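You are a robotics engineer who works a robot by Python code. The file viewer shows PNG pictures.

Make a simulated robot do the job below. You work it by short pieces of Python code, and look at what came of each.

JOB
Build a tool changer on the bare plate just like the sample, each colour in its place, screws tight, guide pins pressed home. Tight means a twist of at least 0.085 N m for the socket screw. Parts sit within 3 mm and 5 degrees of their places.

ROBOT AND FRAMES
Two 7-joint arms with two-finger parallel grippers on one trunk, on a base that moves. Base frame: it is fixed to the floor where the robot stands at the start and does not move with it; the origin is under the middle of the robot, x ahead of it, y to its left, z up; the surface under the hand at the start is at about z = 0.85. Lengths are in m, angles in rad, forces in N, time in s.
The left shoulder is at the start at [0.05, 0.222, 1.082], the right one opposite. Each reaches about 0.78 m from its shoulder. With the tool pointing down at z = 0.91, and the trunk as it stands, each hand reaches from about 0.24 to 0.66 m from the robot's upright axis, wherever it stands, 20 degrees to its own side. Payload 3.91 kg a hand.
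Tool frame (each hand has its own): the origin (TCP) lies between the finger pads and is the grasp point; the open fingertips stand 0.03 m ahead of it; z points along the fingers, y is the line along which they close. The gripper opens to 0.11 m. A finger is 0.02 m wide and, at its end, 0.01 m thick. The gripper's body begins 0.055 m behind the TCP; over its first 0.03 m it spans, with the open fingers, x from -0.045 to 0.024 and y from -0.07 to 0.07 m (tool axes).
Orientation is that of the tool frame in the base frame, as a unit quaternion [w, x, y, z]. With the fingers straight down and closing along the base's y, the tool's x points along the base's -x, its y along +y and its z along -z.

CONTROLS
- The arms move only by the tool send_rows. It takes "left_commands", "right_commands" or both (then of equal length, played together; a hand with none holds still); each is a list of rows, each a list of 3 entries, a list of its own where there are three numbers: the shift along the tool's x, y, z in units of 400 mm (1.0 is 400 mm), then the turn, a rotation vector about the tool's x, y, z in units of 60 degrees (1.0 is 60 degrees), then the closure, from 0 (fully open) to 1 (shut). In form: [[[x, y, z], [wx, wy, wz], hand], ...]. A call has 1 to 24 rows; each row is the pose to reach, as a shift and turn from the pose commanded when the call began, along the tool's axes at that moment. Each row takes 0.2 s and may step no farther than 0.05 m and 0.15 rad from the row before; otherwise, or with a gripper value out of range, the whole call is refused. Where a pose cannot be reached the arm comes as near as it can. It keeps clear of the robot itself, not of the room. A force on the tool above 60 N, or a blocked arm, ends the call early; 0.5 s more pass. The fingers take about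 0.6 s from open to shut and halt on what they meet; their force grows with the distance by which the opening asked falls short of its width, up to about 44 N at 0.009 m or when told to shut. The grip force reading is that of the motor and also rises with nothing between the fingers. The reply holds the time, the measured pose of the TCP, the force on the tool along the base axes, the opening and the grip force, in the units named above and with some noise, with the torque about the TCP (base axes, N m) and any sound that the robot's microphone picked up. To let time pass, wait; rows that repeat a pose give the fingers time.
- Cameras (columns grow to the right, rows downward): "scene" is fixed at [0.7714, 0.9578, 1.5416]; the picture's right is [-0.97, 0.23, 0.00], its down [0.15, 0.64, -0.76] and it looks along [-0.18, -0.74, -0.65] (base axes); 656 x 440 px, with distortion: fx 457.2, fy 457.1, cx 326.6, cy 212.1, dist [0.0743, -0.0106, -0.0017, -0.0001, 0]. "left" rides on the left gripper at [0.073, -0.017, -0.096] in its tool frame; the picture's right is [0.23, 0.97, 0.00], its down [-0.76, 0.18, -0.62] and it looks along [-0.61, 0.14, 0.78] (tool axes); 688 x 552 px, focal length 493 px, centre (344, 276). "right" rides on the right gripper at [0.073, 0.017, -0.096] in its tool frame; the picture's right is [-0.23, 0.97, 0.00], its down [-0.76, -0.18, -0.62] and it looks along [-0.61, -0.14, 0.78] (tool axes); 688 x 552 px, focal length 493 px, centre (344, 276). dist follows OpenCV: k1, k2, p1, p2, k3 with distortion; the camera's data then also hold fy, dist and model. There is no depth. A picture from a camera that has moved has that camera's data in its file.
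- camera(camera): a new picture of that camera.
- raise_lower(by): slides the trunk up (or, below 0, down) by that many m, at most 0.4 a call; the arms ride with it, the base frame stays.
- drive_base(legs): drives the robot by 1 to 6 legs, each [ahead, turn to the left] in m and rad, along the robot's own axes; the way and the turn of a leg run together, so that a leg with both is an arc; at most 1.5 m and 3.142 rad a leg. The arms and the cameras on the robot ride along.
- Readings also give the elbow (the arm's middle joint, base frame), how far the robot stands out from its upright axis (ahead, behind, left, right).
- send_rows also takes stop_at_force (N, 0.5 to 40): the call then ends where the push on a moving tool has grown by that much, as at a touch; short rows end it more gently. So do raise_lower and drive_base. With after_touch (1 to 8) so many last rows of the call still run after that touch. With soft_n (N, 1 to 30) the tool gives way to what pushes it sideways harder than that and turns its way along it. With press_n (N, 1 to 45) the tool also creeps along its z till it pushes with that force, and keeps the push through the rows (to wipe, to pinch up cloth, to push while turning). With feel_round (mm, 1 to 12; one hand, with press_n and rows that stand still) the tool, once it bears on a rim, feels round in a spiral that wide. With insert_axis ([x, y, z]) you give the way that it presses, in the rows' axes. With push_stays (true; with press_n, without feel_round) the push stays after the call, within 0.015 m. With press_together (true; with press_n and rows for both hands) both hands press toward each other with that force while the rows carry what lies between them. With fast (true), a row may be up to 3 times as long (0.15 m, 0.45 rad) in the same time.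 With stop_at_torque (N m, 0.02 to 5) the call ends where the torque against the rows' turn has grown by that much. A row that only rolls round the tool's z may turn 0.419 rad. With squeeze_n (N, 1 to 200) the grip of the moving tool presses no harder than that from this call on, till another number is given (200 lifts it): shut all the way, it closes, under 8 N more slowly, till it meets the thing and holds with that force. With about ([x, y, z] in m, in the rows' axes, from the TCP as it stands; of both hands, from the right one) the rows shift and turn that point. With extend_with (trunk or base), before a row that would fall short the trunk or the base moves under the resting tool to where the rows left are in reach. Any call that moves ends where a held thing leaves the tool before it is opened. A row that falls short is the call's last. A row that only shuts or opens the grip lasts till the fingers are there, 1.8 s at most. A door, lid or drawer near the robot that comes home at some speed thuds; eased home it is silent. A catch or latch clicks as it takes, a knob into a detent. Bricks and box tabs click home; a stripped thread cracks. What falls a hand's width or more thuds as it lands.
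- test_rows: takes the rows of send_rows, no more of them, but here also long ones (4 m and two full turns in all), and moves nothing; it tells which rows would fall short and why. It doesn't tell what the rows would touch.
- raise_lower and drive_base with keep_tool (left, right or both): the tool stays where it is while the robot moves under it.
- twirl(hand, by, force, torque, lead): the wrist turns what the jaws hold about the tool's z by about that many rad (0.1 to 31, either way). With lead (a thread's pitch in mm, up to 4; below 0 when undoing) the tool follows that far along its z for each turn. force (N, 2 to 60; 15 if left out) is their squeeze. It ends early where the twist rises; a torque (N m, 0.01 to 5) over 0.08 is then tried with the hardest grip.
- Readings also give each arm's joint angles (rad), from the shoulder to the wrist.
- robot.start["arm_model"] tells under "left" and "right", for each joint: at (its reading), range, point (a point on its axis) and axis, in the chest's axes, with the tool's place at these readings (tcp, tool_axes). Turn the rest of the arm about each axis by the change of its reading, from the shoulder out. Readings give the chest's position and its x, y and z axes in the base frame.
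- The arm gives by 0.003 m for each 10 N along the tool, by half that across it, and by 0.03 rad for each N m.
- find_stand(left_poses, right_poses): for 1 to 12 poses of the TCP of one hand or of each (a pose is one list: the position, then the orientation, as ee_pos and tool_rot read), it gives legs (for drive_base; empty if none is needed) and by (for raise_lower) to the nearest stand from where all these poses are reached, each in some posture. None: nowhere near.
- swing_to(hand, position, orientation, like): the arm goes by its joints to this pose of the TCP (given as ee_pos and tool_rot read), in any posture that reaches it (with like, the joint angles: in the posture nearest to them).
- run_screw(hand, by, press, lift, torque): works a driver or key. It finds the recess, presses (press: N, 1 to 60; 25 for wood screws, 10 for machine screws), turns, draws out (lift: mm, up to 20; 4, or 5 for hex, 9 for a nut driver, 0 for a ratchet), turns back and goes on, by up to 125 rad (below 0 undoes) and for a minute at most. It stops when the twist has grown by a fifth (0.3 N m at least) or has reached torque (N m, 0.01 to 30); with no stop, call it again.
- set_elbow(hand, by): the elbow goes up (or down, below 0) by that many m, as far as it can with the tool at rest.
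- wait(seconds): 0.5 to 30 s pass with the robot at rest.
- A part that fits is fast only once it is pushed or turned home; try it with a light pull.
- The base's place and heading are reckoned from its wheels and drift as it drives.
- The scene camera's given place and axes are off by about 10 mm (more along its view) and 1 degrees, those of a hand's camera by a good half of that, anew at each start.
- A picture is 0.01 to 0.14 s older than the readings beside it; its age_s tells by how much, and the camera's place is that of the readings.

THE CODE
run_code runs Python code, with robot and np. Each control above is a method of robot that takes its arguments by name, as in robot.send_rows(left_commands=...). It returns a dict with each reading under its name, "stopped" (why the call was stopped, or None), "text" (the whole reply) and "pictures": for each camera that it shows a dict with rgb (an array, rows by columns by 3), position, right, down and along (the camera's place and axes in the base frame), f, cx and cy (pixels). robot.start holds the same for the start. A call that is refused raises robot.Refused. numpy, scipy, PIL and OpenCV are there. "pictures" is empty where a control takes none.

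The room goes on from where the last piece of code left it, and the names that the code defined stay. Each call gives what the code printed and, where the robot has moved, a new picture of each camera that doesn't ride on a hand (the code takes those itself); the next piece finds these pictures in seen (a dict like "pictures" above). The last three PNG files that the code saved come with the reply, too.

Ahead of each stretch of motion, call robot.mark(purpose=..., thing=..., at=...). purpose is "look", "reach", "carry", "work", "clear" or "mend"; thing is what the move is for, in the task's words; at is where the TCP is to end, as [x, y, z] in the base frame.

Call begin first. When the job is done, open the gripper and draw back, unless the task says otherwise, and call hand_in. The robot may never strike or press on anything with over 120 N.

Request:
begin()

```text
The code runs in /workdir/runs/start0.
time: 0.0
left_ee_pos: [0.2644, 0.2155, 1.2093]
left_tool_rot: [0.0, 0.0, 1.0, 0.0]
left_ft_force: [-0.6, -0.1, 0.2]
left_wrist_torque: [-0.01, -0.01, 0.0]
left_finger_gap: 0.1099
left_gripper_force: 0.0
left_joint angles: [-0.094, 2.365, 0.92, 1.855, -0.545, 1.852, -2.26]
left_elbow: [0.0843, 0.4183, 1.3043]
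right_ee_pos: [0.3891, -0.1035, 1.1423]
right_tool_rot: [-0.001, 0.001, 1.0, 0.0]
right_ft_force: [0.0, -0.6, 0.2]
right_wrist_torque: [0.01, -0.03, 0.04]
right_finger_gap: 0.1098
right_gripper_force: 0.1
right_joint angles: [2.007, 0.482, -1.299, 1.59, -1.134, 2.011, -1.878]
right_elbow: [0.2944, -0.3426, 1.2021]
trunk travel left (down, up): [-0.324, 0.159]
robot x, y, heading: [-0.0013, -0.0039, 0.003]
stands out: [0.435, 0.293, 0.493, 0.411]
chest position: [-0.0009, -0.0001, 1.0819]
chest axes: [[1.0, 0.0, 0.0], [0.0, 1.0, 0.0], [0.0, 0.0, 1.0]]
at 0 s; pictures: scene
```

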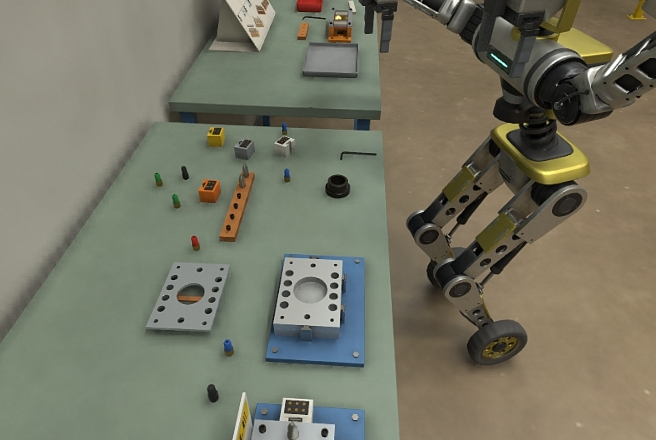

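```python
from PIL import Image
import cv2, os
print(robot.start.keys())
def save(p,name,scale=1):
    im=Image.fromarray(p['rgb'])
    if scale!=1: im=im.resize((int(im.width*scale),int(im.height*scale)),Image.LANCZOS)
    im.save(name)
P={}
for c in ['scene','left','right']:
    r=robot.camera(camera=c)
    p=r['pictures'][c];P[c]=p
    print(c,{k:v for k,v in p.items() if k!='rgb'})
    save(p,c+'.png',2 if c=='scene' else 1.5)
print(r['text'])
print(robot.start['arm_model'])
```

```text
dict_keys(['stopped', 'text', 'time', 'left_ee_pos', 'left_tool_rot', 'left_ft_force', 'left_wrist_torque', 'left_finger_gap', 'left_gripper_force', 'left_joint angles', 'left_elbow', 'right_ee_pos', 'right_tool_rot', 'right_ft_force', 'right_wrist_torque', 'right_finger_gap', 'right_gripper_force', 'right_joint angles', 'right_elbow', 'trunk travel left (down, up)', 'robot x, y, heading', 'stands out', 'chest position', 'chest axes', 'pictures', 'arm_model'])
scene {'position': array([0.7714, 0.9578, 1.5416]), 'right': array([-0.9729,  0.2314,  0.    ]), 'down': array([ 0.1511,  0.6353, -0.7574]), 'along': array([-0.1752, -0.7368, -0.653 ]), 'f': 457.2, 'cx': 326.6, 'cy': 212.1, 'fy': 457.1, 'dist': array([ 0.0743, -0.0106, -0.0017, -0.0001,  0.    ]), 'model': 'radial', 'age_s': 0.044}
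left {'position': array([0.1927, 0.1997, 1.3067]), 'right': array([-2.277e-01,  9.737e-01, -3.000e-04]), 'down': array([0.7613, 0.1783, 0.6234]), 'along': array([ 0.6071,  0.1418, -0.7819]), 'f': 493.1, 'cx': 344.0, 'cy': 276.0, 'age_s': 0.041}
right {'position': array([ 0.3172, -0.0867,  1.2367]), 'right': array([ 2.266e-01,  9.740e-01, -5.000e-04]), 'down': array([ 0.7617, -0.1769,  0.6232]), 'along': array([ 0.6069, -0.1416, -0.782 ]), 'f': 493.1, 'cx': 344.0, 'cy': 276.0, 'age_s': 0.033}
taken
{'left': {'at': [-0.0946, 2.36544, 0.91926, 1.85511, -0.54437, 1.85232, -2.26055], 'range': [[-1.15192, 2.96706], [-0.40143, 2.56563], [-2.56563, 2.56563], [0.03491, 2.51327], [-2.86234, 2.86234], [-2.00713, 2.00713], [-3.00197, 3.00197]], 'point': [[0.05, 0.1578, 0.0], [0.05, 0.2222, 0.0], [0.056, 0.2848, 0.0634], [0.0832, 0.4194, 0.2214], [0.1445, 0.3613, 0.2634], [0.2642, 0.2162, 0.3179], [0.2641, 0.2161, 0.2629]], 'axis': [[0.0, -1.0, 0.0], [0.9955, 0.0, -0.0945], [-0.0674, -0.7005, -0.7105], [0.7514, 0.4328, -0.498], [-0.6111, 0.7411, -0.278], [0.7717, 0.636, -0.0007], [0.0005, 0.0005, 1.0]], 'slides': [False, False, False, False, False, False, False], 'tcp': [0.2641, 0.2161, 0.1279], 'tool_axes': [[-1.0, 0.0004, 0.0005], [0.0004, 1.0, -0.0005], [-0.0005, -0.0005, -1.0]]}, 'right': {'at': [2.00695, 0.48136, -1.29765, 1.59069, -1.13377, 2.00992, -1.87797], 'range': [[-1.15192, 2.96706], [-0.40143, 2.56563], [-2.56563, 2.56563], [0.03491, 2.51327], [-2.86234, 2.86234], [-2.00713, 2.00713], [-3.00197, 3.00197]], 'point': [[0.05, -0.1578, 0.0], [0.05, -0.2222, 0.0], [0.1217, -0.2636, 0.0334], [0.2949, -0.343, 0.1201], [0.3363, -0.2724, 0.1669], [0.3901, -0.1035, 0.2502], [0.39, -0.1035, 0.1952]], 'axis': [[0.0, -1.0, 0.0], [0.4224, 0.0, -0.9064], [0.8034, -0.463, 0.3744], [-0.5199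, -0.2391, 0.8201], [0.2742, 0.8625, 0.4253], [-0.953, 0.3029, 0.0002], [-0.0002, 0.0002, -1.0]], 'slides': [False, False, False, False, False, False, False], 'tcp': [0.39, -0.1034, 0.0602], 'tool_axes': [[-1.0, 0.0005, 0.0002], [0.0005, 1.0, 0.0002], [-0.0002, 0.0002, -1.0]]}}
at 0 s; pictures: scene.png, left.png, right.png
```

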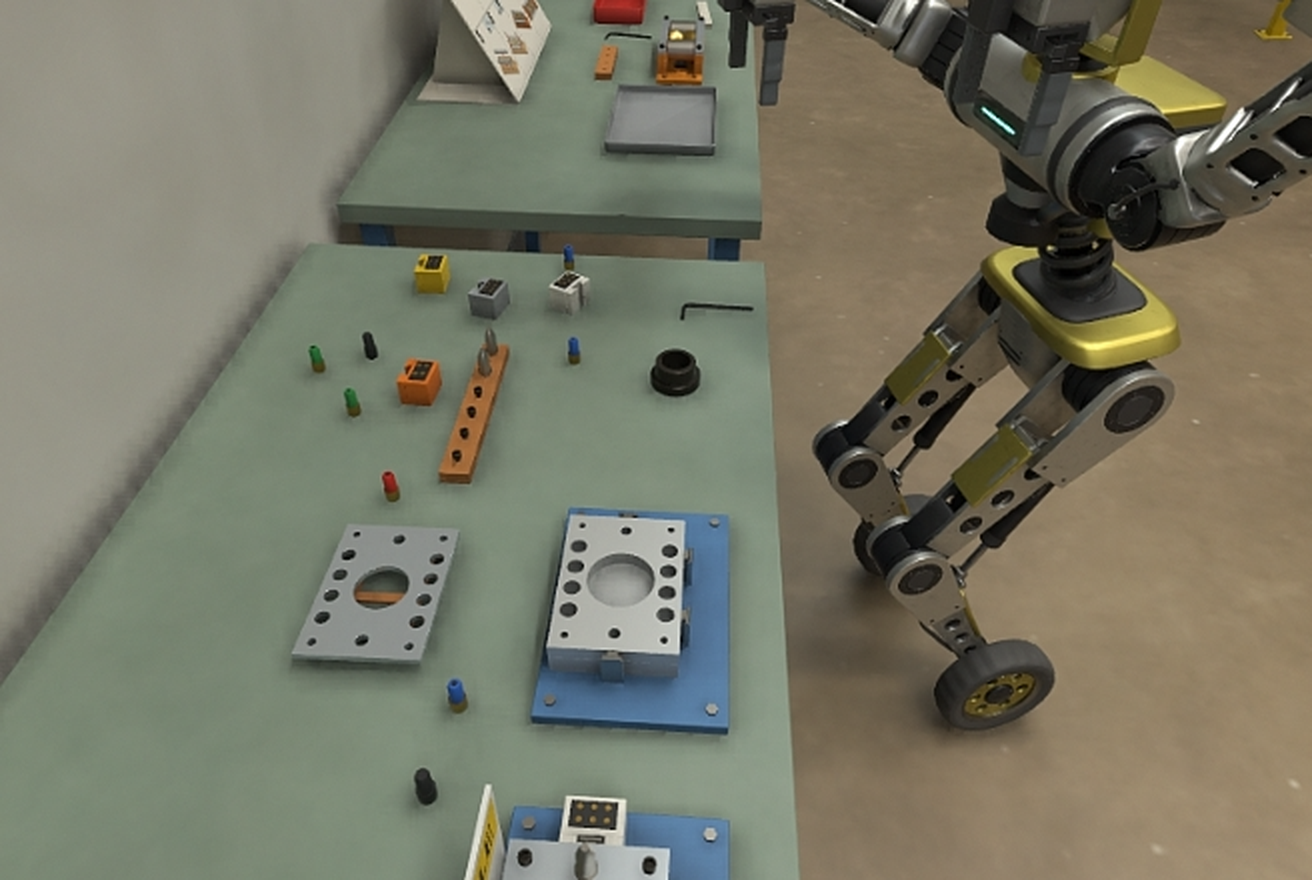

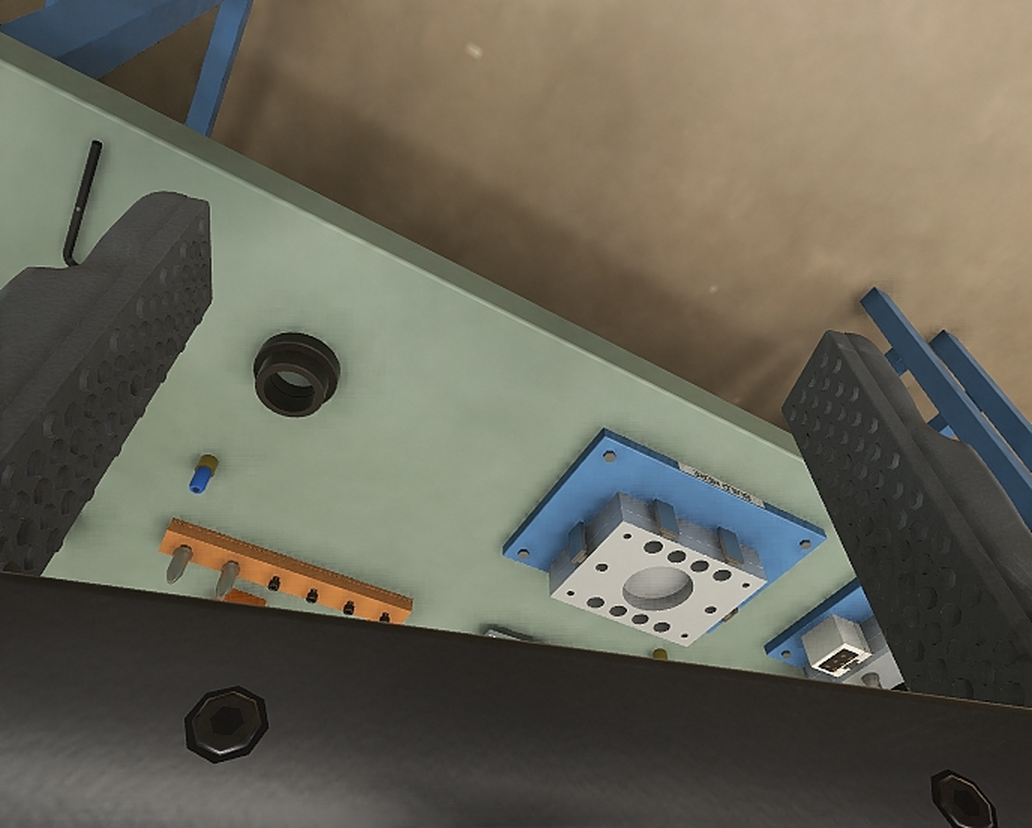

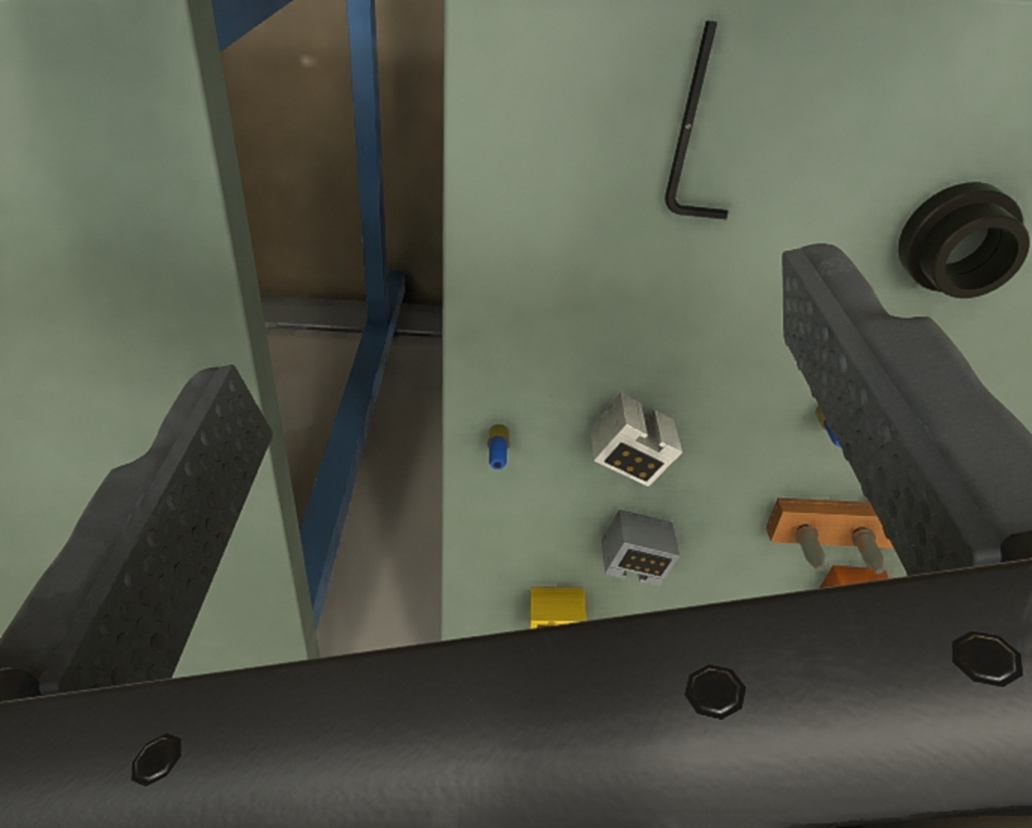

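```python
from scipy.spatial.transform import Rotation as Rot
def ray(p,u,v):
    if 'dist' in p:
        K=np.array([[p['f'],0,p['cx']],[0,p['fy'],p['cy']],[0,0,1]])
        x,y=cv2.undistortPoints(np.array([[[u,v]]],float),K,np.array(p['dist']))[0,0]
    else:
        x,y=(u-p['cx'])/p['f'],(v-p['cy'])/p['f']
    d=x*np.array(p['right'])+y*np.array(p['down'])+np.array(p['along'])
    return np.array(p['position']),d/np.linalg.norm(d)
def bp(p,u,v,z=0.85,s=1):
    o,d=ray(p,(u+.5)/s-.5,(v+.5)/s-.5); return o+d*(z-o[2])/d[2]
def proj(p,X):
    X=np.atleast_2d(X)-p['position']
    c=np.stack([X@p['right'],X@p['down'],X@p['along']],1)
    if 'dist' in p:
        K=np.array([[p['f'],0,p['cx']],[0,p['fy'],p['cy']],[0,0,1]])
        return cv2.projectPoints(c,np.zeros(3),np.zeros(3),K,np.array(p['dist']))[0][:,0]
    return np.stack([p['cx']+p['f']*c[:,0]/c[:,2],p['cy']+p['f']*c[:,1]/c[:,2]],1)
def tri(obs):
    A=np.zeros((3,3));b=np.zeros(3);R=[]
    for p,u,v in obs:
        o,d=ray(p,u,v);M=np.eye(3)-np.outer(d,d);A+=M;b+=M@o;R.append((M,o))
    X=np.linalg.solve(A,b);return X,[round(float(np.linalg.norm(M@(X-o))*1000),1) for M,o in R]
np.set_printoptions(precision=4,suppress=True)
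S=P['scene']
for n,(u,v) in dict(tab1=(765,263),tab2=(798,870),tab3=(310,245),tab4=(5,680),blueA=(729,515),blueB=(728,732),blueC=(532,720),samA=(729,822),samB=(513,808),ring=(675,380),key=(715,307),bluefit=(573,360),bluefit2=(569,265),bluefit3=(458,708),black=(427,800),red=(391,497),g1=(353,412),g2=(318,368),blk=(371,355),orange=(419,392),yellow=(432,283),grey=(489,307),white=(569,302),rack1=(455,482),rack2=(497,350),cover=(380,595)).items():
    print(n,bp(S,u,v,s=2))
print(tri([(S,675/2,360/2),(P['left'],291/1.5,389/1.5),(P['right'],975/1.5,256/1.5)]))
print(tri([(S,714/2,522/2),(P['left'],610/1.5,456/1.5)]))
print(tri([(S,712/2,709/2),(P['left'],805/1.5,545/1.5)]))
print(tri([(S,626/2,531/2),(P['left'],602/1.5,567/1.5)]))
print(tri([(S,614/2,633/2),(P['left'],711/1.5,610/1.5)]))
def crop(p,box,name,s=4):
    im=Image.fromarray(p['rgb']).crop(box); im=im.resize((im.width*s,im.height*s),Image.BICUBIC); im.save(name)
crop(S,(130,240,400,440),'a.png',5)
crop(S,(130,110,400,260),'b.png',5)
crop(P['left'],(320,270,640,480),'c.png',4)
```

```text
tab1 [ 0.3458 -0.1344  0.85  ]
tab2 [0.5987 0.6882 0.85  ]
tab3 [ 0.985  -0.3339  0.85  ]
tab4 [1.2    0.3745 0.85  ]
blueA [0.543  0.3353 0.85  ]
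blueB [0.6162 0.5715 0.85  ]
blueC [0.7727 0.5227 0.85  ]
samA [0.6375 0.6432 0.85  ]
samB [0.7966 0.5939 0.85  ]
ring [0.541  0.1017 0.85  ]
key [ 0.4482 -0.0415  0.85  ]
bluefit [0.6559 0.0325 0.85  ]
bluefit2 [ 0.6232 -0.1949  0.85  ]
bluefit3 [0.832  0.4966 0.85  ]
black [0.8605 0.5715 0.85  ]
red [0.8825 0.2272 0.85  ]
g1 [0.9222 0.0744 0.85  ]
g2 [ 0.9642 -0.0223  0.85  ]
blk [ 0.9013 -0.0355  0.85  ]
orange [0.8464 0.0538 0.85  ]
yellow [ 0.8177 -0.1899  0.85  ]
grey [ 0.7465 -0.1117  0.85  ]
white [ 0.6391 -0.0994  0.85  ]
rack1 [0.8157 0.22   0.85  ]
rack2 [ 0.7465 -0.0106  0.85  ]
cover [0.8948 0.3578 0.85  ]
(array([0.542 , 0.1097, 0.8815]), [3.5, 5.8, 3.0])
(array([0.5632, 0.3603, 0.8663]), [4.0, 4.0])
(array([0.624 , 0.561 , 0.8666]), [3.5, 3.5])
(array([0.6579, 0.3807, 0.8986]), [3.4, 3.4])
(array([0.6918, 0.4928, 0.8992]), [3.8, 3.8])
at 0 s; pictures: a.png, b.png, c.png
```

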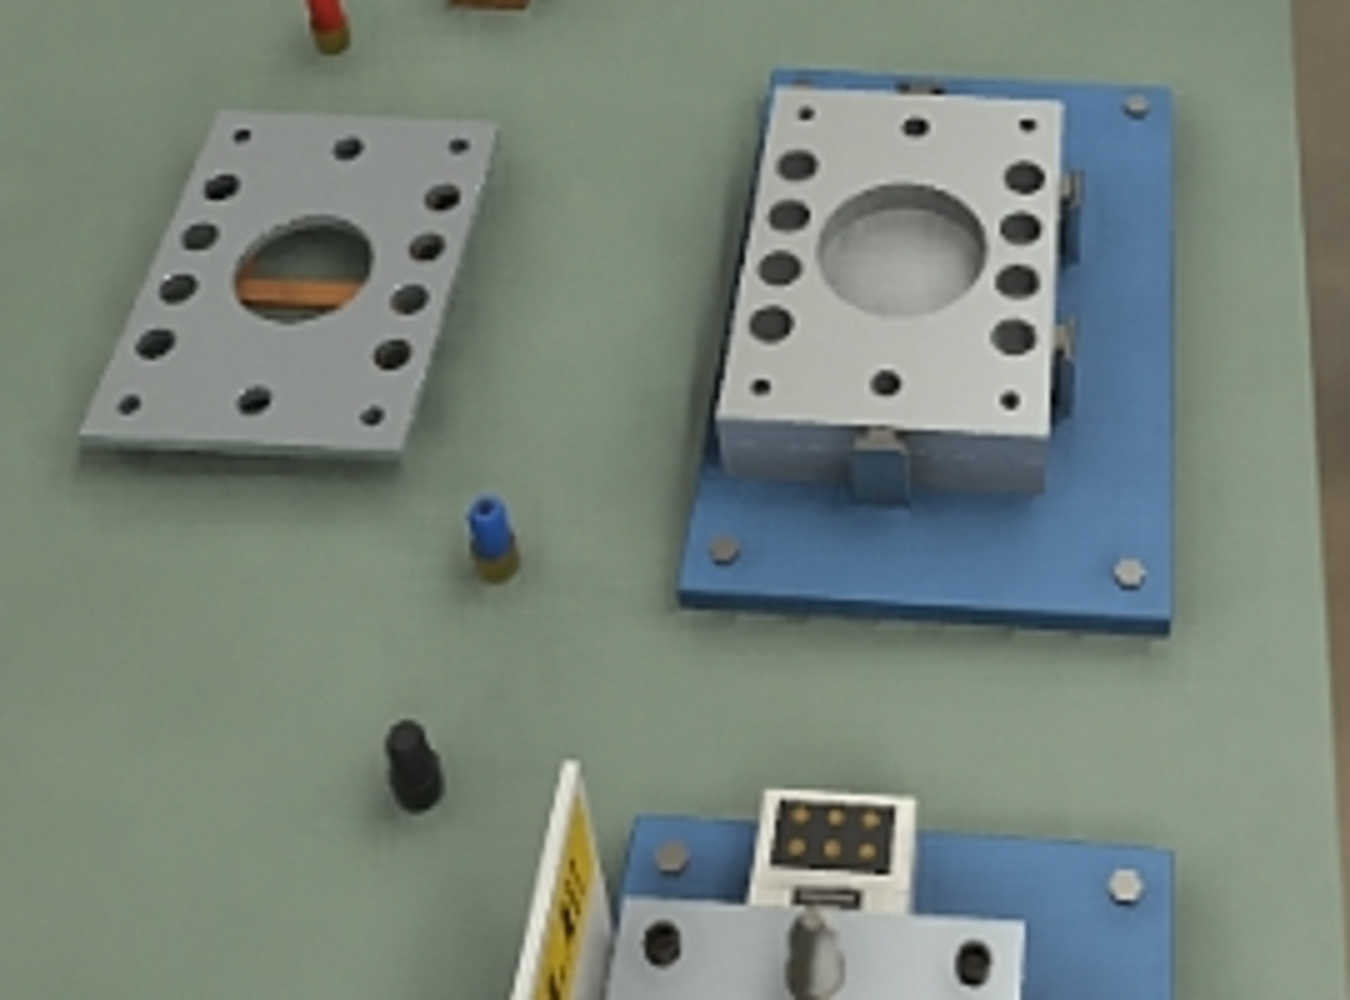

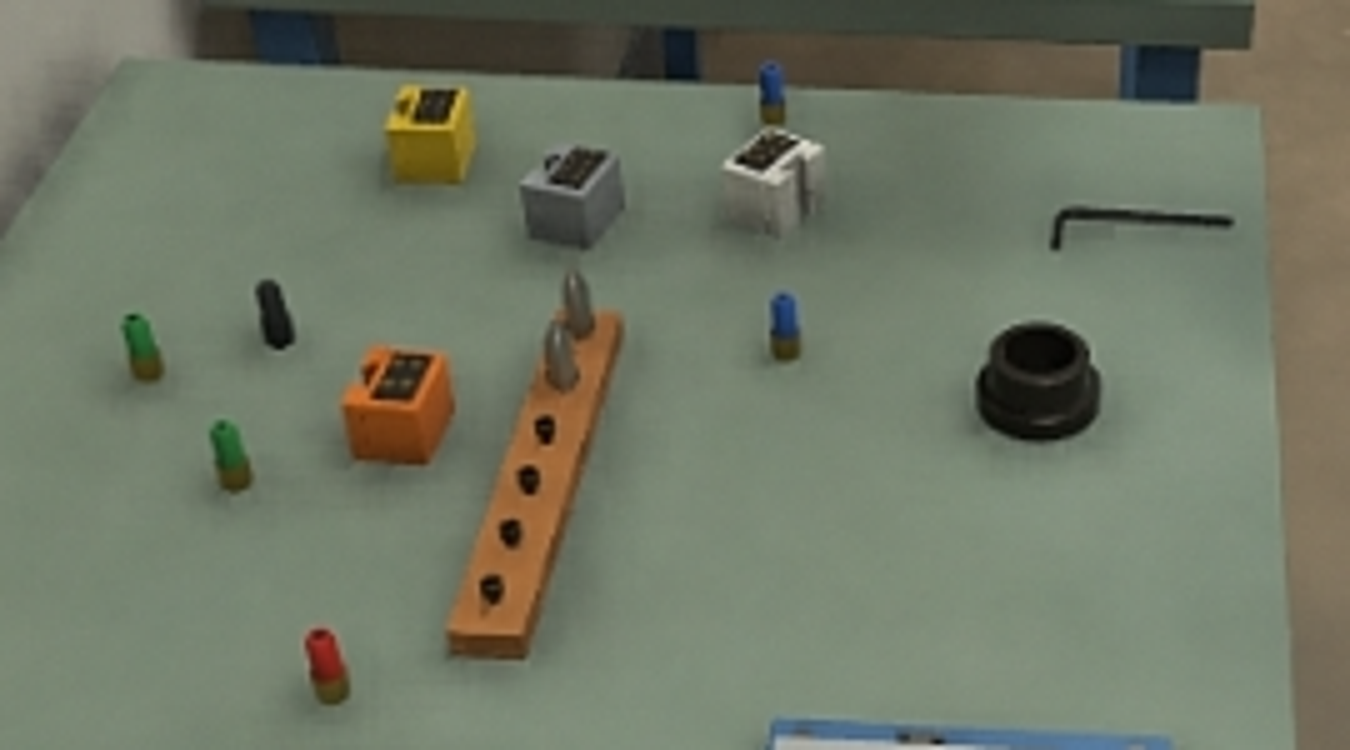

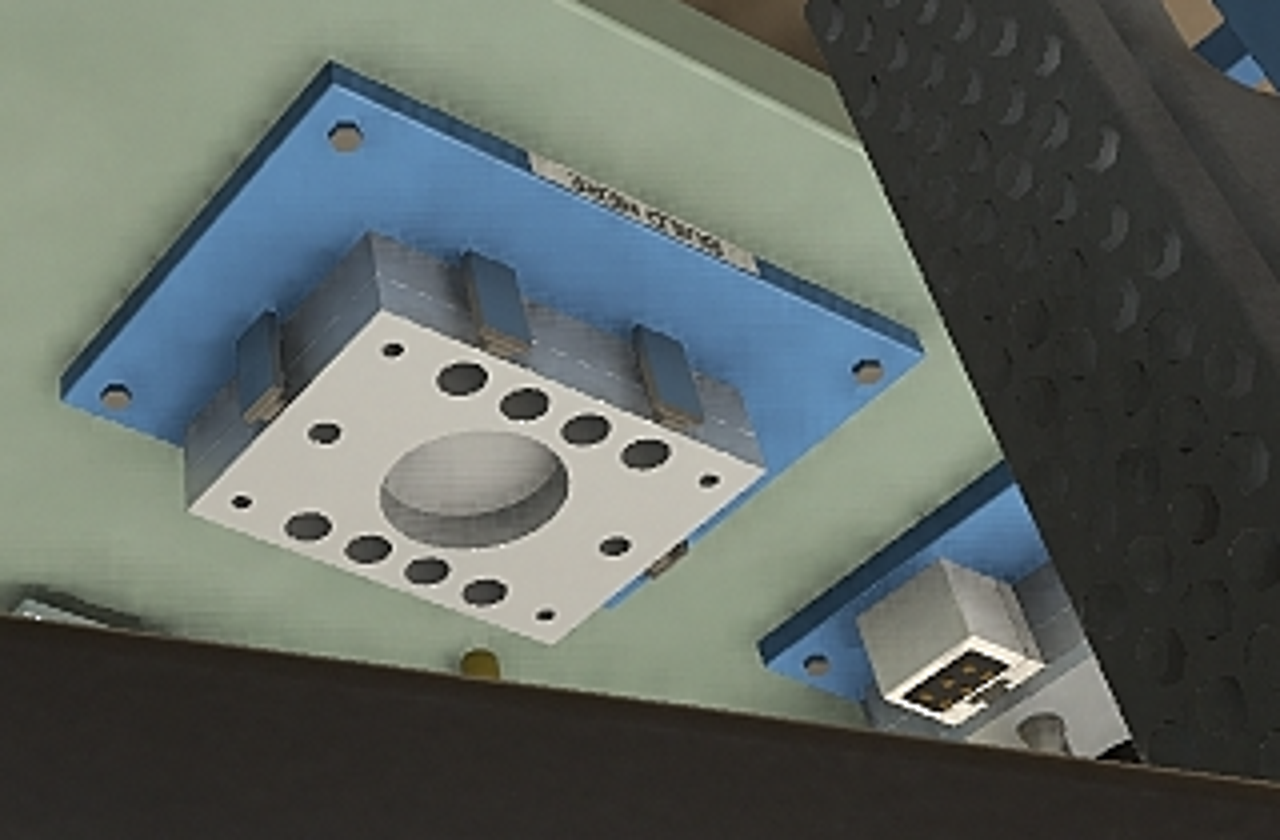

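```python
def bpy(p,u,v,y,s=2):
    o,d=ray(p,u/s,v/s); return o+d*(y-o[1])/d[1]
def bpx(p,u,v,x,s=2):
    o,d=ray(p,u/s,v/s); return o+d*(x-o[0])/d[0]
print('wheel',bpx(S,1000,690,0), bp(S,1000,690,0.1,2))
# symmetric pairs
from scipy.optimize import least_squares
def sym(a,b):
    f=lambda X:np.r_[proj(S,X)[0]-np.array(a)/2,proj(S,X*[1,-1,1])[0]-np.array(b)/2]
    r=least_squares(f,[0.1,0.1,0.5]);return r.x,r.fun
print('knee',sym((905,555),(845,460)))
print('hipcover front',sym((1070,360),(990,255)))
print('hipcover',bpy(S,1178,335,0.15),bpy(S,1135,410,0.2),bpy(S,1078,280,0),bpy(S,990,215,0),bpy(S,990,120,0),bpy(S,950,80,-0.05))
crop(S,(390,0,656,380),'a.png',3)
```

```text
wheel [0.     0.229  0.1866] [-0.049   0.1813  0.1   ]
knee (array([0.1663, 0.1146, 0.4401]), array([-0.7048,  0.4166,  0.7909, -0.4644]))
hipcover front (array([-0.0027,  0.1222,  0.8081]), array([ 2.8608, -2.8705, -3.3132,  3.2758]))
hipcover [-0.1188  0.15    0.838 ] [-0.0516  0.2     0.7654] [-0.0729  0.      0.8379] [0.0943 0.     0.9612] [0.1297 0.     1.09  ] [ 0.1639 -0.05    1.1226]
at 0 s; pictures: a.png
```

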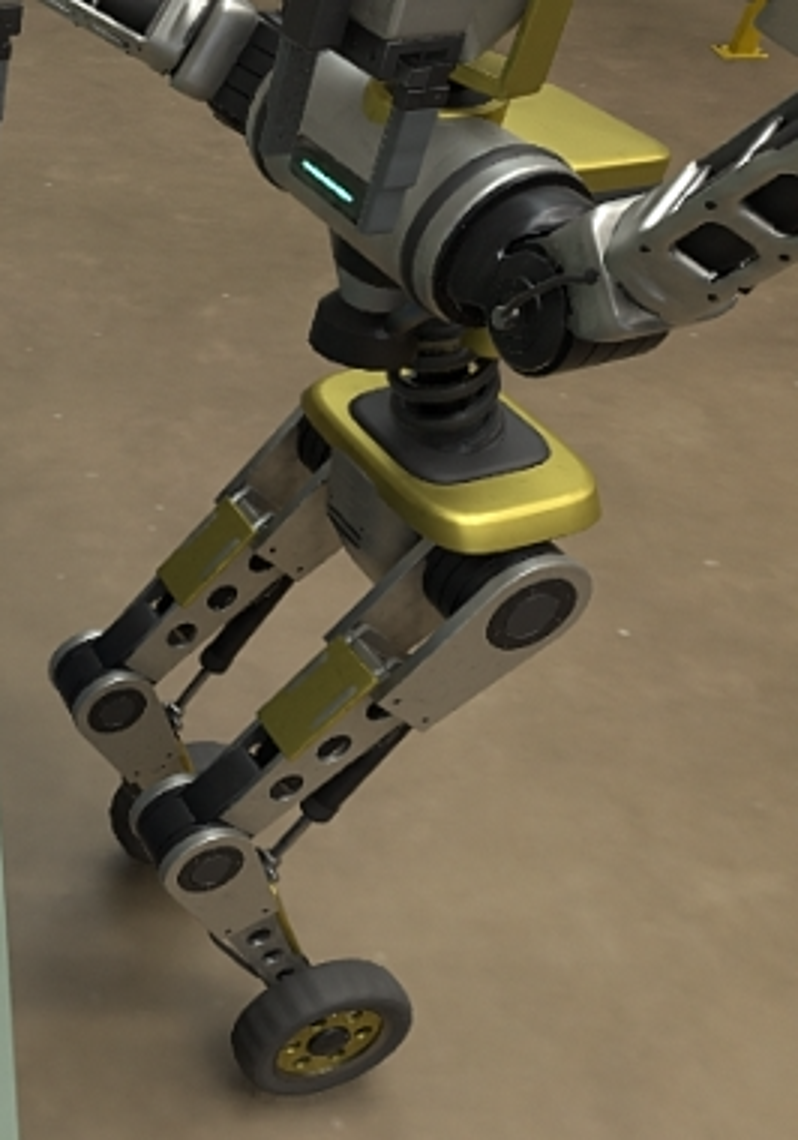

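```python
import time
print(r.keys())
for c in ['left','right']:
    L=[robot.camera(camera=c)['pictures'][c] for i in range(8)]
    print(np.array([np.r_[p['position'],p['along']] for p in L]))
    g=[cv2.cvtColor(p['rgb'],cv2.COLOR_RGB2GRAY).astype(np.float32)[:380,180:500] for p in L]
    print([np.round(cv2.phaseCorrelate(g[0],x)[0],2) for x in g[1:]])
t=robot.test_rows(left_commands=[[[0,0,0],[0,0,0],0]])
print(t)
```

```text
dict_keys(['stopped', 'text', 'taken', 'pictures'])
[[ 0.1927  0.1997  1.3067  0.6071  0.1418 -0.7819]
 [ 0.1927  0.1997  1.3067  0.6071  0.1418 -0.7819]
 [ 0.1927  0.1997  1.3067  0.6071  0.1418 -0.7819]
 [ 0.1927  0.1997  1.3067  0.6071  0.1418 -0.7819]
 [ 0.1927  0.1997  1.3067  0.6071  0.1418 -0.7819]
 [ 0.1927  0.1997  1.3067  0.6071  0.1418 -0.7819]
 [ 0.1927  0.1997  1.3067  0.6071  0.1418 -0.7819]
 [ 0.1927  0.1997  1.3067  0.6071  0.1418 -0.7819]]
[array([-0.,  0.]), array([ 0., -0.]), array([ 0., -0.]), array([-0.01,  0.  ]), array([-0.  , -0.01]), array([-0.01,  0.  ]), array([-0.01,  0.  ])]
[[ 0.3172 -0.0867  1.2367  0.6069 -0.1416 -0.782 ]
 [ 0.3172 -0.0867  1.2367  0.6069 -0.1416 -0.782 ]
 [ 0.3172 -0.0867  1.2367  0.6069 -0.1416 -0.782 ]
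 [ 0.3172 -0.0867  1.2367  0.6069 -0.1416 -0.782 ]
 [ 0.3172 -0.0867  1.2367  0.6069 -0.1416 -0.782 ]
 [ 0.3172 -0.0867  1.2367  0.6069 -0.1416 -0.782 ]
 [ 0.3172 -0.0867  1.2367  0.6069 -0.1416 -0.782 ]
 [ 0.3172 -0.0867  1.2367  0.6069 -0.1416 -0.782 ]]
[array([-0.01,  0.  ]), array([0.  , 0.01]), array([0.  , 0.01]), array([0.01, 0.  ]), array([-0.  ,  0.01]), array([0., 0.]), array([0.01, 0.  ])]
{'stopped': None, 'text': 'every row is in reach', 'every row is in reach': '', 'pictures': {}}
at 0 s; pictures: scene
```

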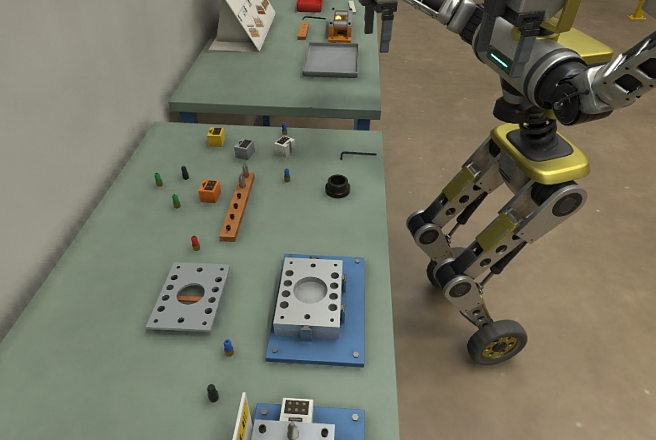

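```python
def shot(c,n=6):
    L=[robot.camera(camera=c)['pictures'][c] for i in range(n)]
    p=dict(L[-1]); p['rgb']=np.clip(np.mean([q['rgb'].astype(np.float32) for q in L],0)+.5,0,255).astype(np.uint8); p['cam']=c
    return p
SH={}
SH['S0']=shot('scene',12);SH['L0']=shot('left');SH['R0']=shot('right')
a=bp(SH['L0'],0,57,s=1.5);b=bp(SH['L0'],806,461,s=1.5);print(a,b,np.degrees(np.arctan2(b[0]-a[0],b[1]-a[1])))
TH=-np.radians(17.1)
U=np.array([np.cos(TH),np.sin(TH),0]);V=np.array([-np.sin(TH),np.cos(TH),0]);Z=np.array([0,0,1.])
print(a@U,b@U)
AM=robot.start['arm_model']
def fk(h,q):
    m=AM[h];R=np.eye(3);t=np.zeros(3);pts=[]
    for i in range(7):
        p=np.array(m['point'][i]);ax=np.array(m['axis'][i]);ax/=np.linalg.norm(ax)
        pts.append(R@p+t)
        Ri=Rot.from_rotvec(ax*(q[i]-m['at'][i])).as_matrix()
        t=R@(p-Ri@p)+t;R=R@Ri
    return R@np.array(m['tcp'])+t,R@np.array(m['tool_axes']).T,pts
def legs_end(legs,x=(0,0,0)):
    x,y,h=x
    for d,a in legs:
        c=d if abs(a)<1e-6 else 2*d/a*np.sin(a/2)
        x+=c*np.cos(h+a/2);y+=c*np.sin(h+a/2);h+=a
    return np.array([x,y,h])
goal=np.r_[(0.215*U+0.45*V)[:2],-0.03]
s=least_squares(lambda k:legs_end([(0.07,k[0]),(k[1],0),(0.07,k[2])])-goal,[1,.3,-1]);print(goal,s.x)
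def Rdown(yaw,tilt=0):
    # yaw: heading of the tool's -x (camera's view); tilt>0: fingers lean toward that heading
    return (Rot.from_euler('z',yaw)*Rot.from_euler('y',-tilt)).as_matrix()@np.diag([-1.,1,-1])
def quat(R):
    q=Rot.from_matrix(R).as_quat();return [q[3],q[0],q[1],q[2]]
def mat(q): return Rot.from_quat([q[1],q[2],q[3],q[0]]).as_matrix()
q=quat(Rdown(TH))
print(robot.find_stand(right_poses=[[0.964,-0.022,0.9]+q,[0.818,-0.19,0.9]+q,[0.541,0.10,0.9]+q,[0.7,0.52,0.95]+q],left_poses=[[0.895,0.358,0.9]+q,[0.86,0.57,0.9]+q,[0.675,0.437,0.93]+q])['text'])
```

```text
[ 0.3607 -0.0635  0.85  ] [0.5408 0.5284 0.85  ] 16.923637710234427
0.3634175306702252 0.3615132110671419
[ 0.3378  0.3669 -0.03  ] [ 0.9525  0.3756 -0.9825]
legs: None
by: None
at 0 s; pictures: scene
```

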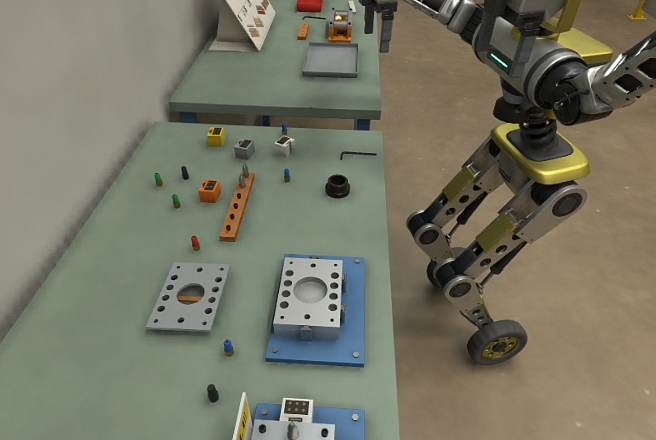

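```python
robot.mark(purpose="reach",thing="bare plate and parts on the bench",at=[0.61,0.575,1.21])
r=robot.drive_base(legs=[[0.07,0.955],[0.375,0],[0.07,-0.985]])
print(r['text'])
ST=r
SH['L1']=shot('left');SH['R1']=shot('right')
def show(p,name,s=1.8,box=None):
    im=Image.fromarray(p['rgb'])
    if box: im=im.crop(box)
    im.resize((int(im.width*s),int(im.height*s)),Image.BICUBIC).save(name)
show(SH['L1'],'a.png',2);show(SH['R1'],'b.png',2)
```

```text
time: 7.5
left_ee_pos: [0.6109, 0.5731, 1.2098]
left_tool_rot: [0.0, 0.017, 1.0, 0.0]
left_ft_force: [0.0, 0.0, 0.0]
left_wrist_torque: [0.02, 0.02, -0.01]
left_finger_gap: 0.1099
left_gripper_force: 0.0
left_joint angles: [-0.094, 2.365, 0.92, 1.855, -0.545, 1.852, -2.26]
left_elbow: [0.4376, 0.7844, 1.3015]
right_ee_pos: [0.7246, 0.2492, 1.1418]
right_tool_rot: [-0.001, 0.018, 1.0, 0.0]
right_ft_force: [0.0, -0.9, -0.2]
right_wrist_torque: [0.01, 0.0, -0.03]
right_finger_gap: 0.1098
right_gripper_force: 0.0
right_joint angles: [2.007, 0.482, -1.297, 1.593, -1.133, 2.011, -1.876]
right_elbow: [0.6232, 0.0171, 1.2024]
trunk travel left (down, up): [-0.324, 0.159]
robot x, y, heading: [0.3402, 0.3701, -0.04]
stands out: [0.435, 0.293, 0.493, 0.411]
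chest position: [0.3393, 0.3674, 1.0814]
chest axes: [[0.9994, -0.0352, 0.0], [0.0352, 0.9994, 0.0002], [0.0, -0.0002, 1.0]]
at 7 s; pictures: scene, a.png, b.png
```

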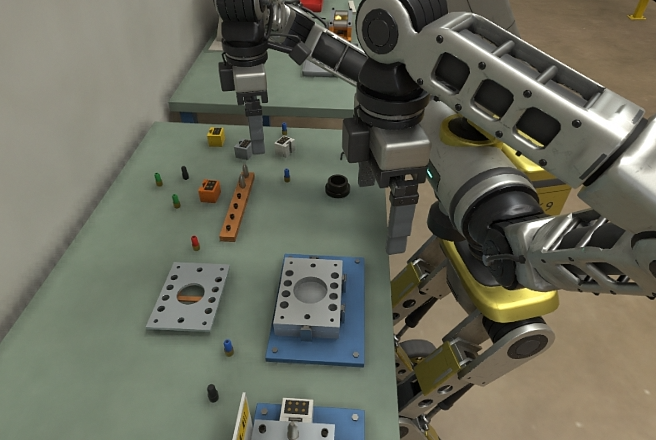

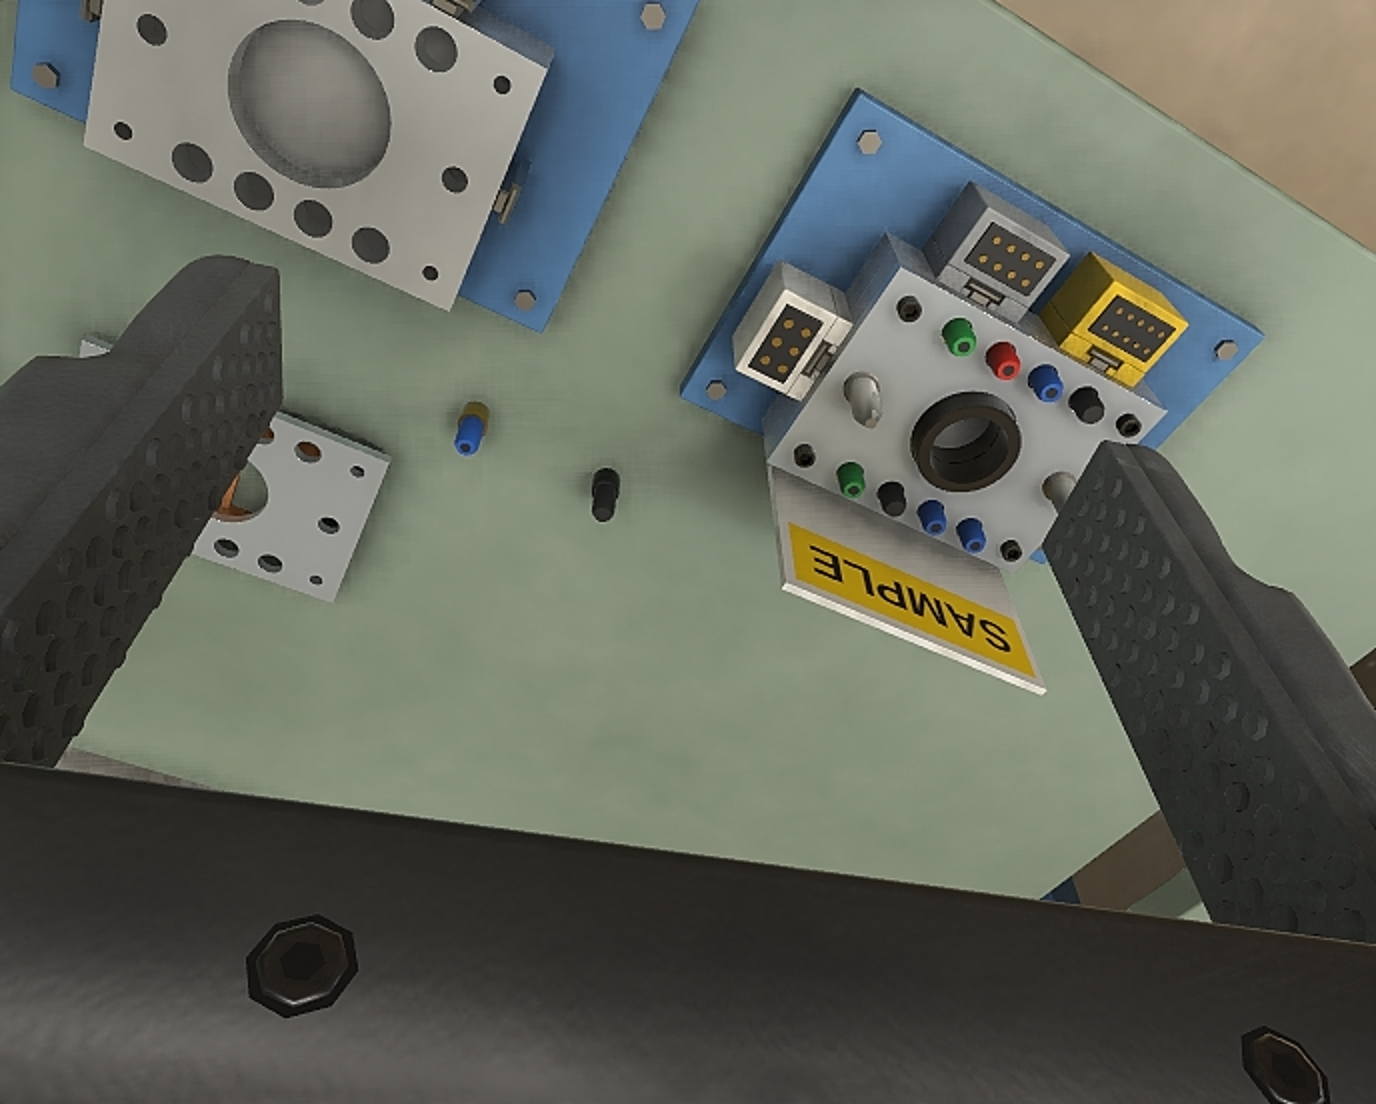

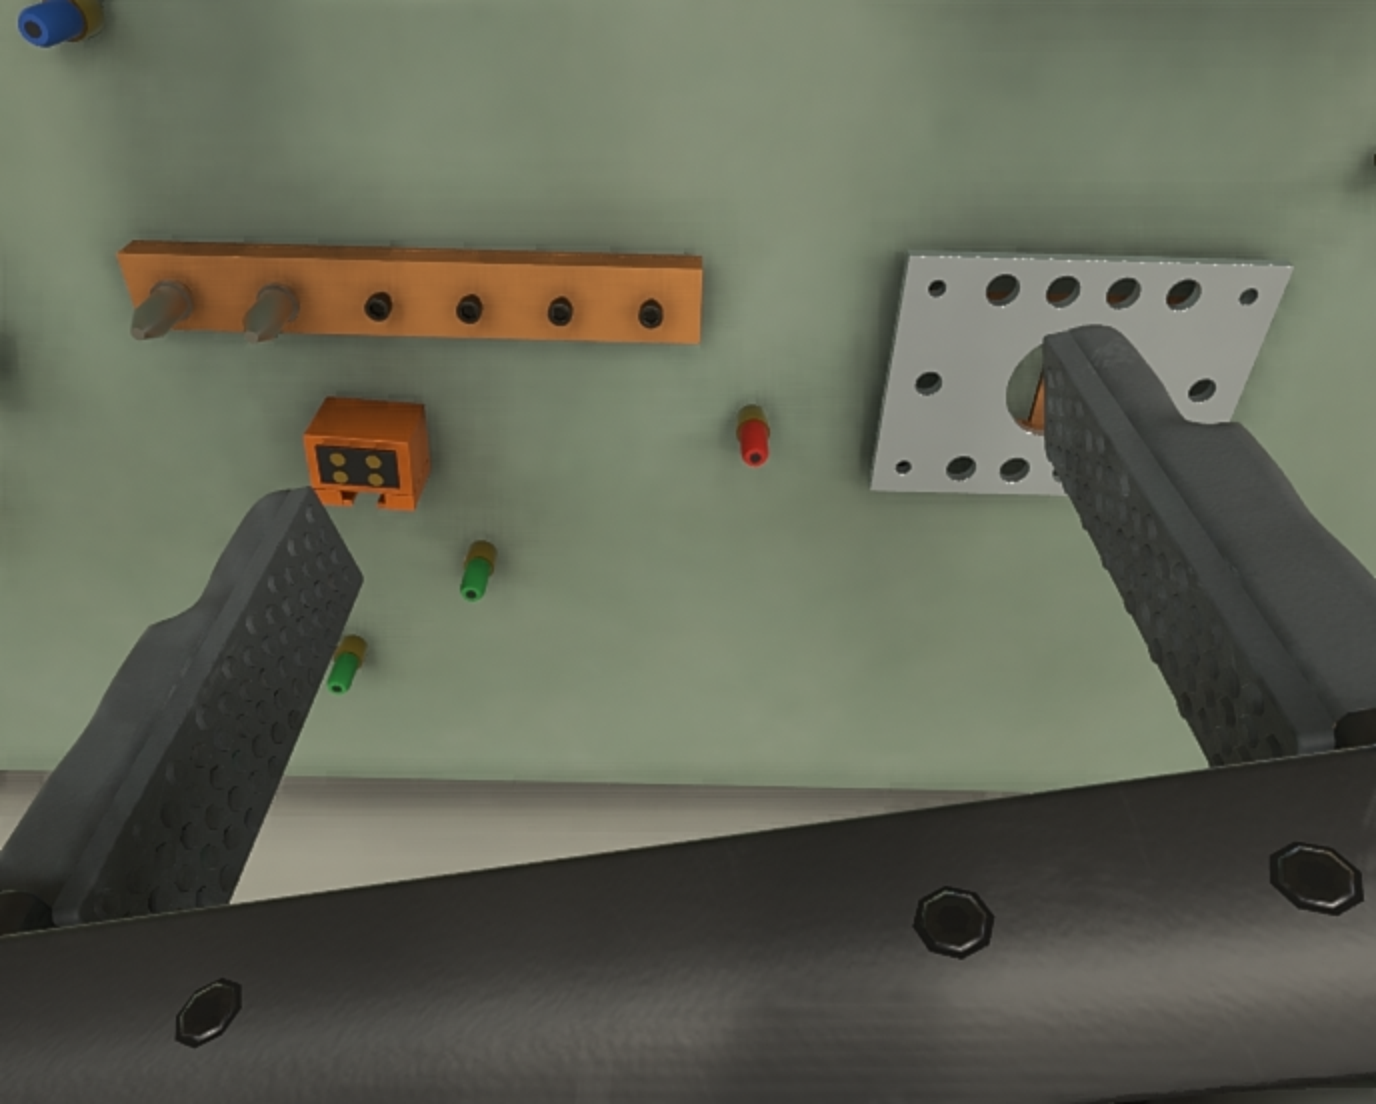

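```python
from scipy.ndimage import map_coordinates, gaussian_filter, gaussian_filter1d
def gray(p):
    if 'g' not in p: p['g']=cv2.cvtColor(p['rgb'],cv2.COLOR_RGB2GRAY).astype(np.float32)
    return p['g']
def bpN(p,uv,z):
    return np.array([bp(p,u,v,z) for u,v in uv])
def fitcircle(p,c,rad,sign=1,w=0.5,it=3,img=None,arc=None):
    # horizontal circle at height c[2]; sign=+1: darker inside
    g=gray(p) if img is None else img
    c=np.array(c,float)
    for k in range(it):
        an=np.linspace(0,2*np.pi,48,endpoint=False) if arc is None else np.linspace(arc[0],arc[1],36)
        ww=w if k==0 else min(w,0.35)
        rs=rad*np.linspace(1-ww,1+ww,61);E=[]
        for a in an:
            X=c+np.outer(rs,[np.cos(a),np.sin(a),0]);uv=proj(p,X)
            if uv.min()<1 or uv[:,0].max()>g.shape[1]-2 or uv[:,1].max()>g.shape[0]-2: continue
            step=np.linalg.norm(uv[1]-uv[0])
            pr=map_coordinates(g,[uv[:,1],uv[:,0]],order=1)
            d=gaussian_filter1d(pr,max(1,0.6/step),order=1,mode='nearest');d=d*sign if sign else abs(d)
            E.append(X[np.argmax(d)])
        E=np.array(E)
        if len(E)<20: return None
        s=least_squares(lambda x:(np.hypot(E[:,0]-x[0],E[:,1]-x[1])-x[2])*1e3,[c[0],c[1],rad],loss='soft_l1',f_scale=0.15)
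        c[:2]=s.x[:2];rad=s.x[2]
    return c,rad,float(np.median(abs(s.fun)))
L1=SH['L1'];R1=SH['R1']
OBS=[]  # (picture key, point name, u, v, sigma px)
def addc(key,name,u,v,s,z,rad,**k):
    p=SH[key];f=fitcircle(p,bp(p,u,v,z,s),rad,**k)
    uv=proj(p,f[0])[0];OBS.append((key,name,uv[0],uv[1],0.25))
    print(key,name,round(f[0]@U,4),round(f[0]@V,4),'d %.1f res %.2f'%(f[1]*2e3,f[2]))
RAD=dict(s=0.003,g=0.0045,n=0.0075,f=0.0075,b=0.029)
for n,(u,v) in dict(g0=(151,30),g1=(454,180),s2=(123,130),s3=(430,273),s1=(502,85),f0=(192,162),f1=(253,191),f2=(313,218),f3=(370,245),n3=(435,48),b=(310,103)).items():
    addc('L1','P'+n,u,v,2,0.896,RAD[n[0]],w=0.1 if n=='b' else 0.5)
for n,(u,v) in dict(s0=(393,349),s1=(709,481),s2=(241,501),s3=(545,615),g0=(324,432),g1=(614,546),n0=(462,378),n1=(524,404),n2=(586,429),n3=(646,454),f0=(308,525),f1=(368,548),f2=(427,571),f3=(485,593)).items():
    addc('L0','P'+n,u+320*4,v+270*4,4,0.896,RAD[n[0]])
for n,(u,v) in dict(s0=(1028,124),s1=(1010,400),s2=(806,113),s3=(761,386),g0=(915,126),g1=(885,382),n0=(1024,176),n1=(1021,228),n2=(1017,281),n3=(1013,336),f0=(797,164),f1=(789,215),f2=(780,268),f3=(771,323)).items():
    addc('S0','P'+n,u+130*5,v+240*5,5,0.896,RAD[n[0]])
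RC=dict(s=0.0033,g=0.0048,n=0.006,f=0.006)
for n,(u,v) in dict(s0=(458,146),s1=(372,415),s2=(242,135),s3=(129,404),g0=(348,148),g1=(254,400),n0=(443,197),n1=(427,247),n2=(409,299),n3=(392,354),f0=(221,186),f1=(200,236),f2=(178,288),f3=(155,343)).items():
    addc('S0','C'+n,u+130*5,v+240*5,5,0.87,RC[n[0]])
for n,(u,v) in dict(s0=(937,288),s1=(1248,296),s2=(903,467),g0=(928,383),g1=(1202,390),n0=(1002,290),n1=(1063,291),n2=(1123,293),n3=(1184,294),f0=(961,468),f1=(1014,469)).items():
    addc('R1','C'+n,u,v,2,0.87,RC[n[0]])
show(L1,'a.png',4.5,(330,60,640,330));show(R1,'b.png',4,(50,100,410,360))
for h,p in (('left',L1),('right',R1)):
    R=mat(ST[h+'_tool_rot']);t=np.array(ST[h+'_ee_pos'])
    print(R.T@(p['position']-t),R.T@p['right'],R.T@p['down'],R.T@p['along'])
    print(proj(p,np.array([t+R@[x,y,0.03] for y in(-.055,.055) for x in (.01,-.01)]))*2)
```

```text
L1 Pg0 0.5129 0.5527 d 10.5 res 0.06
L1 Pg1 0.512 0.6709 d 10.4 res 0.06
L1 Ps2 0.5557 0.5489 d 6.7 res 0.06
L1 Ps3 0.5547 0.6752 d 6.6 res 0.08
L1 Ps1 0.4692 0.6748 d 6.6 res 0.04
L1 Pf0 0.5554 0.5754 d 15.7 res 0.05
L1 Pf1 0.5552 0.5999 d 15.8 res 0.09
L1 Pf2 0.5551 0.6243 d 15.8 res 0.08
L1 Pf3 0.5549 0.6488 d 15.8 res 0.09
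L1 Pn3 0.4694 0.6483 d 15.8 res 0.08
L1 Pb 0.5124 0.6118 d 61.9 res 0.09
L0 Ps0 0.4725 0.5546 d 6.0 res 0.09
L0 Ps1 0.472 0.6804 d 6.1 res 0.07
L0 Ps2 0.5579 0.5546 d 6.3 res 0.10
L0 Ps3 0.5573 0.6804 d 5.7 res 0.08
L0 Pg0 0.5154 0.5586 d 10.2 res 0.15
L0 Pg1 0.5145 0.6762 d 10.1 res 0.09
L0 Pn0 0.4726 0.581 d 15.5 res 0.18
L0 Pn1 0.4722 0.6051 d 15.4 res 0.17
L0 Pn2 0.4721 0.6295 d 15.3 res 0.16
L0 Pn3 0.4718 0.6537 d 15.3 res 0.17
L0 Pf0 0.5577 0.581 d 15.3 res 0.18
L0 Pf1 0.5577 0.6054 d 15.5 res 0.18
L0 Pf2 0.5575 0.6297 d 15.2 res 0.17
L0 Pf3 0.5572 0.654 d 15.2 res 0.18
S0 Ps0 0.4783 0.5468 d 5.9 res 0.03
S0 Ps1 0.4778 0.6733 d 6.3 res 0.08
S0 Ps2 0.5631 0.5466 d 5.8 res 0.03
S0 Ps3 0.5626 0.673 d 6.0 res 0.04
S0 Pg0 0.5207 0.5508 d 9.2 res 0.13
S0 Pg1 0.5205 0.6689 d 10.0 res 0.12
S0 Pn0 0.478 0.5736 d 15.3 res 0.10
S0 Pn1 0.4782 0.598 d 15.2 res 0.10
S0 Pn2 0.478 0.6223 d 15.4 res 0.09
S0 Pn3 0.478 0.6467 d 15.4 res 0.17
S0 Pf0 0.5633 0.573 d 15.0 res 0.10
S0 Pf1 0.5631 0.5974 d 15.2 res 0.09
S0 Pf2 0.5632 0.6219 d 15.4 res 0.10
S0 Pf3 0.563 0.6466 d 15.4 res 0.17
S0 Cs0 0.7012 0.5481 d 6.9 res 0.06
S0 Cs1 0.7004 0.6743 d 7.2 res 0.09
S0 Cs2 0.7864 0.5476 d 6.1 res 0.06
S0 Cs3 0.7856 0.674 d 7.2 res 0.12
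S0 Cg0 0.7436 0.5523 d 10.9 res 0.15
S0 Cg1 0.743 0.6701 d 11.0 res 0.13
S0 Cn0 0.7009 0.5745 d 13.2 res 0.14
S0 Cn1 0.7008 0.5988 d 12.9 res 0.08
S0 Cn2 0.7007 0.6233 d 13.3 res 0.16
S0 Cn3 0.7005 0.6479 d 13.2 res 0.15
S0 Cf0 0.786 0.5743 d 12.8 res 0.15
S0 Cf1 0.7861 0.5988 d 12.9 res 0.15
S0 Cf2 0.786 0.6231 d 13.1 res 0.14
S0 Cf3 0.7857 0.6478 d 13.0 res 0.15
R1 Cs0 0.7007 0.5531 d 6.8 res 0.04
R1 Cs1 0.7001 0.6768 d 6.9 res 0.05
R1 Cs2 0.7846 0.554 d 6.7 res 0.04
R1 Cg0 0.7426 0.5575 d 11.0 res 0.06
R1 Cg1 0.7422 0.6734 d 11.0 res 0.06
R1 Cn0 0.7006 0.579 d 13.1 res 0.07
R1 Cn1 0.7005 0.603 d 13.1 res 0.08
R1 Cn2 0.7004 0.6269 d 13.1 res 0.07
R1 Cn3 0.7003 0.6509 d 13.0 res 0.08
R1 Cf0 0.7845 0.5799 d 13.0 res 0.07
R1 Cf1 0.7845 0.6039 d 12.9 res 0.08
[ 0.071  -0.0167 -0.0954] [ 0.2247  0.9744 -0.0011] [-0.7624  0.1751 -0.623 ] [-0.6069  0.1408  0.7822]
[[ 299.1884  260.456 ]
 [ 301.2196  391.4221]
 [1068.7372  422.4002]
 [1011.1999  527.979 ]]
[ 0.0732  0.018  -0.0955] [-0.2271  0.9738 -0.0023] [-0.7605 -0.1789 -0.6243] [-0.6084 -0.14    0.7812]
[[ 304.6726  436.2543]
 [ 362.2399  539.5592]
 [1064.4949  274.7995]
 [1063.7845  402.8951]]
at 7 s; pictures: a.png, b.png
```

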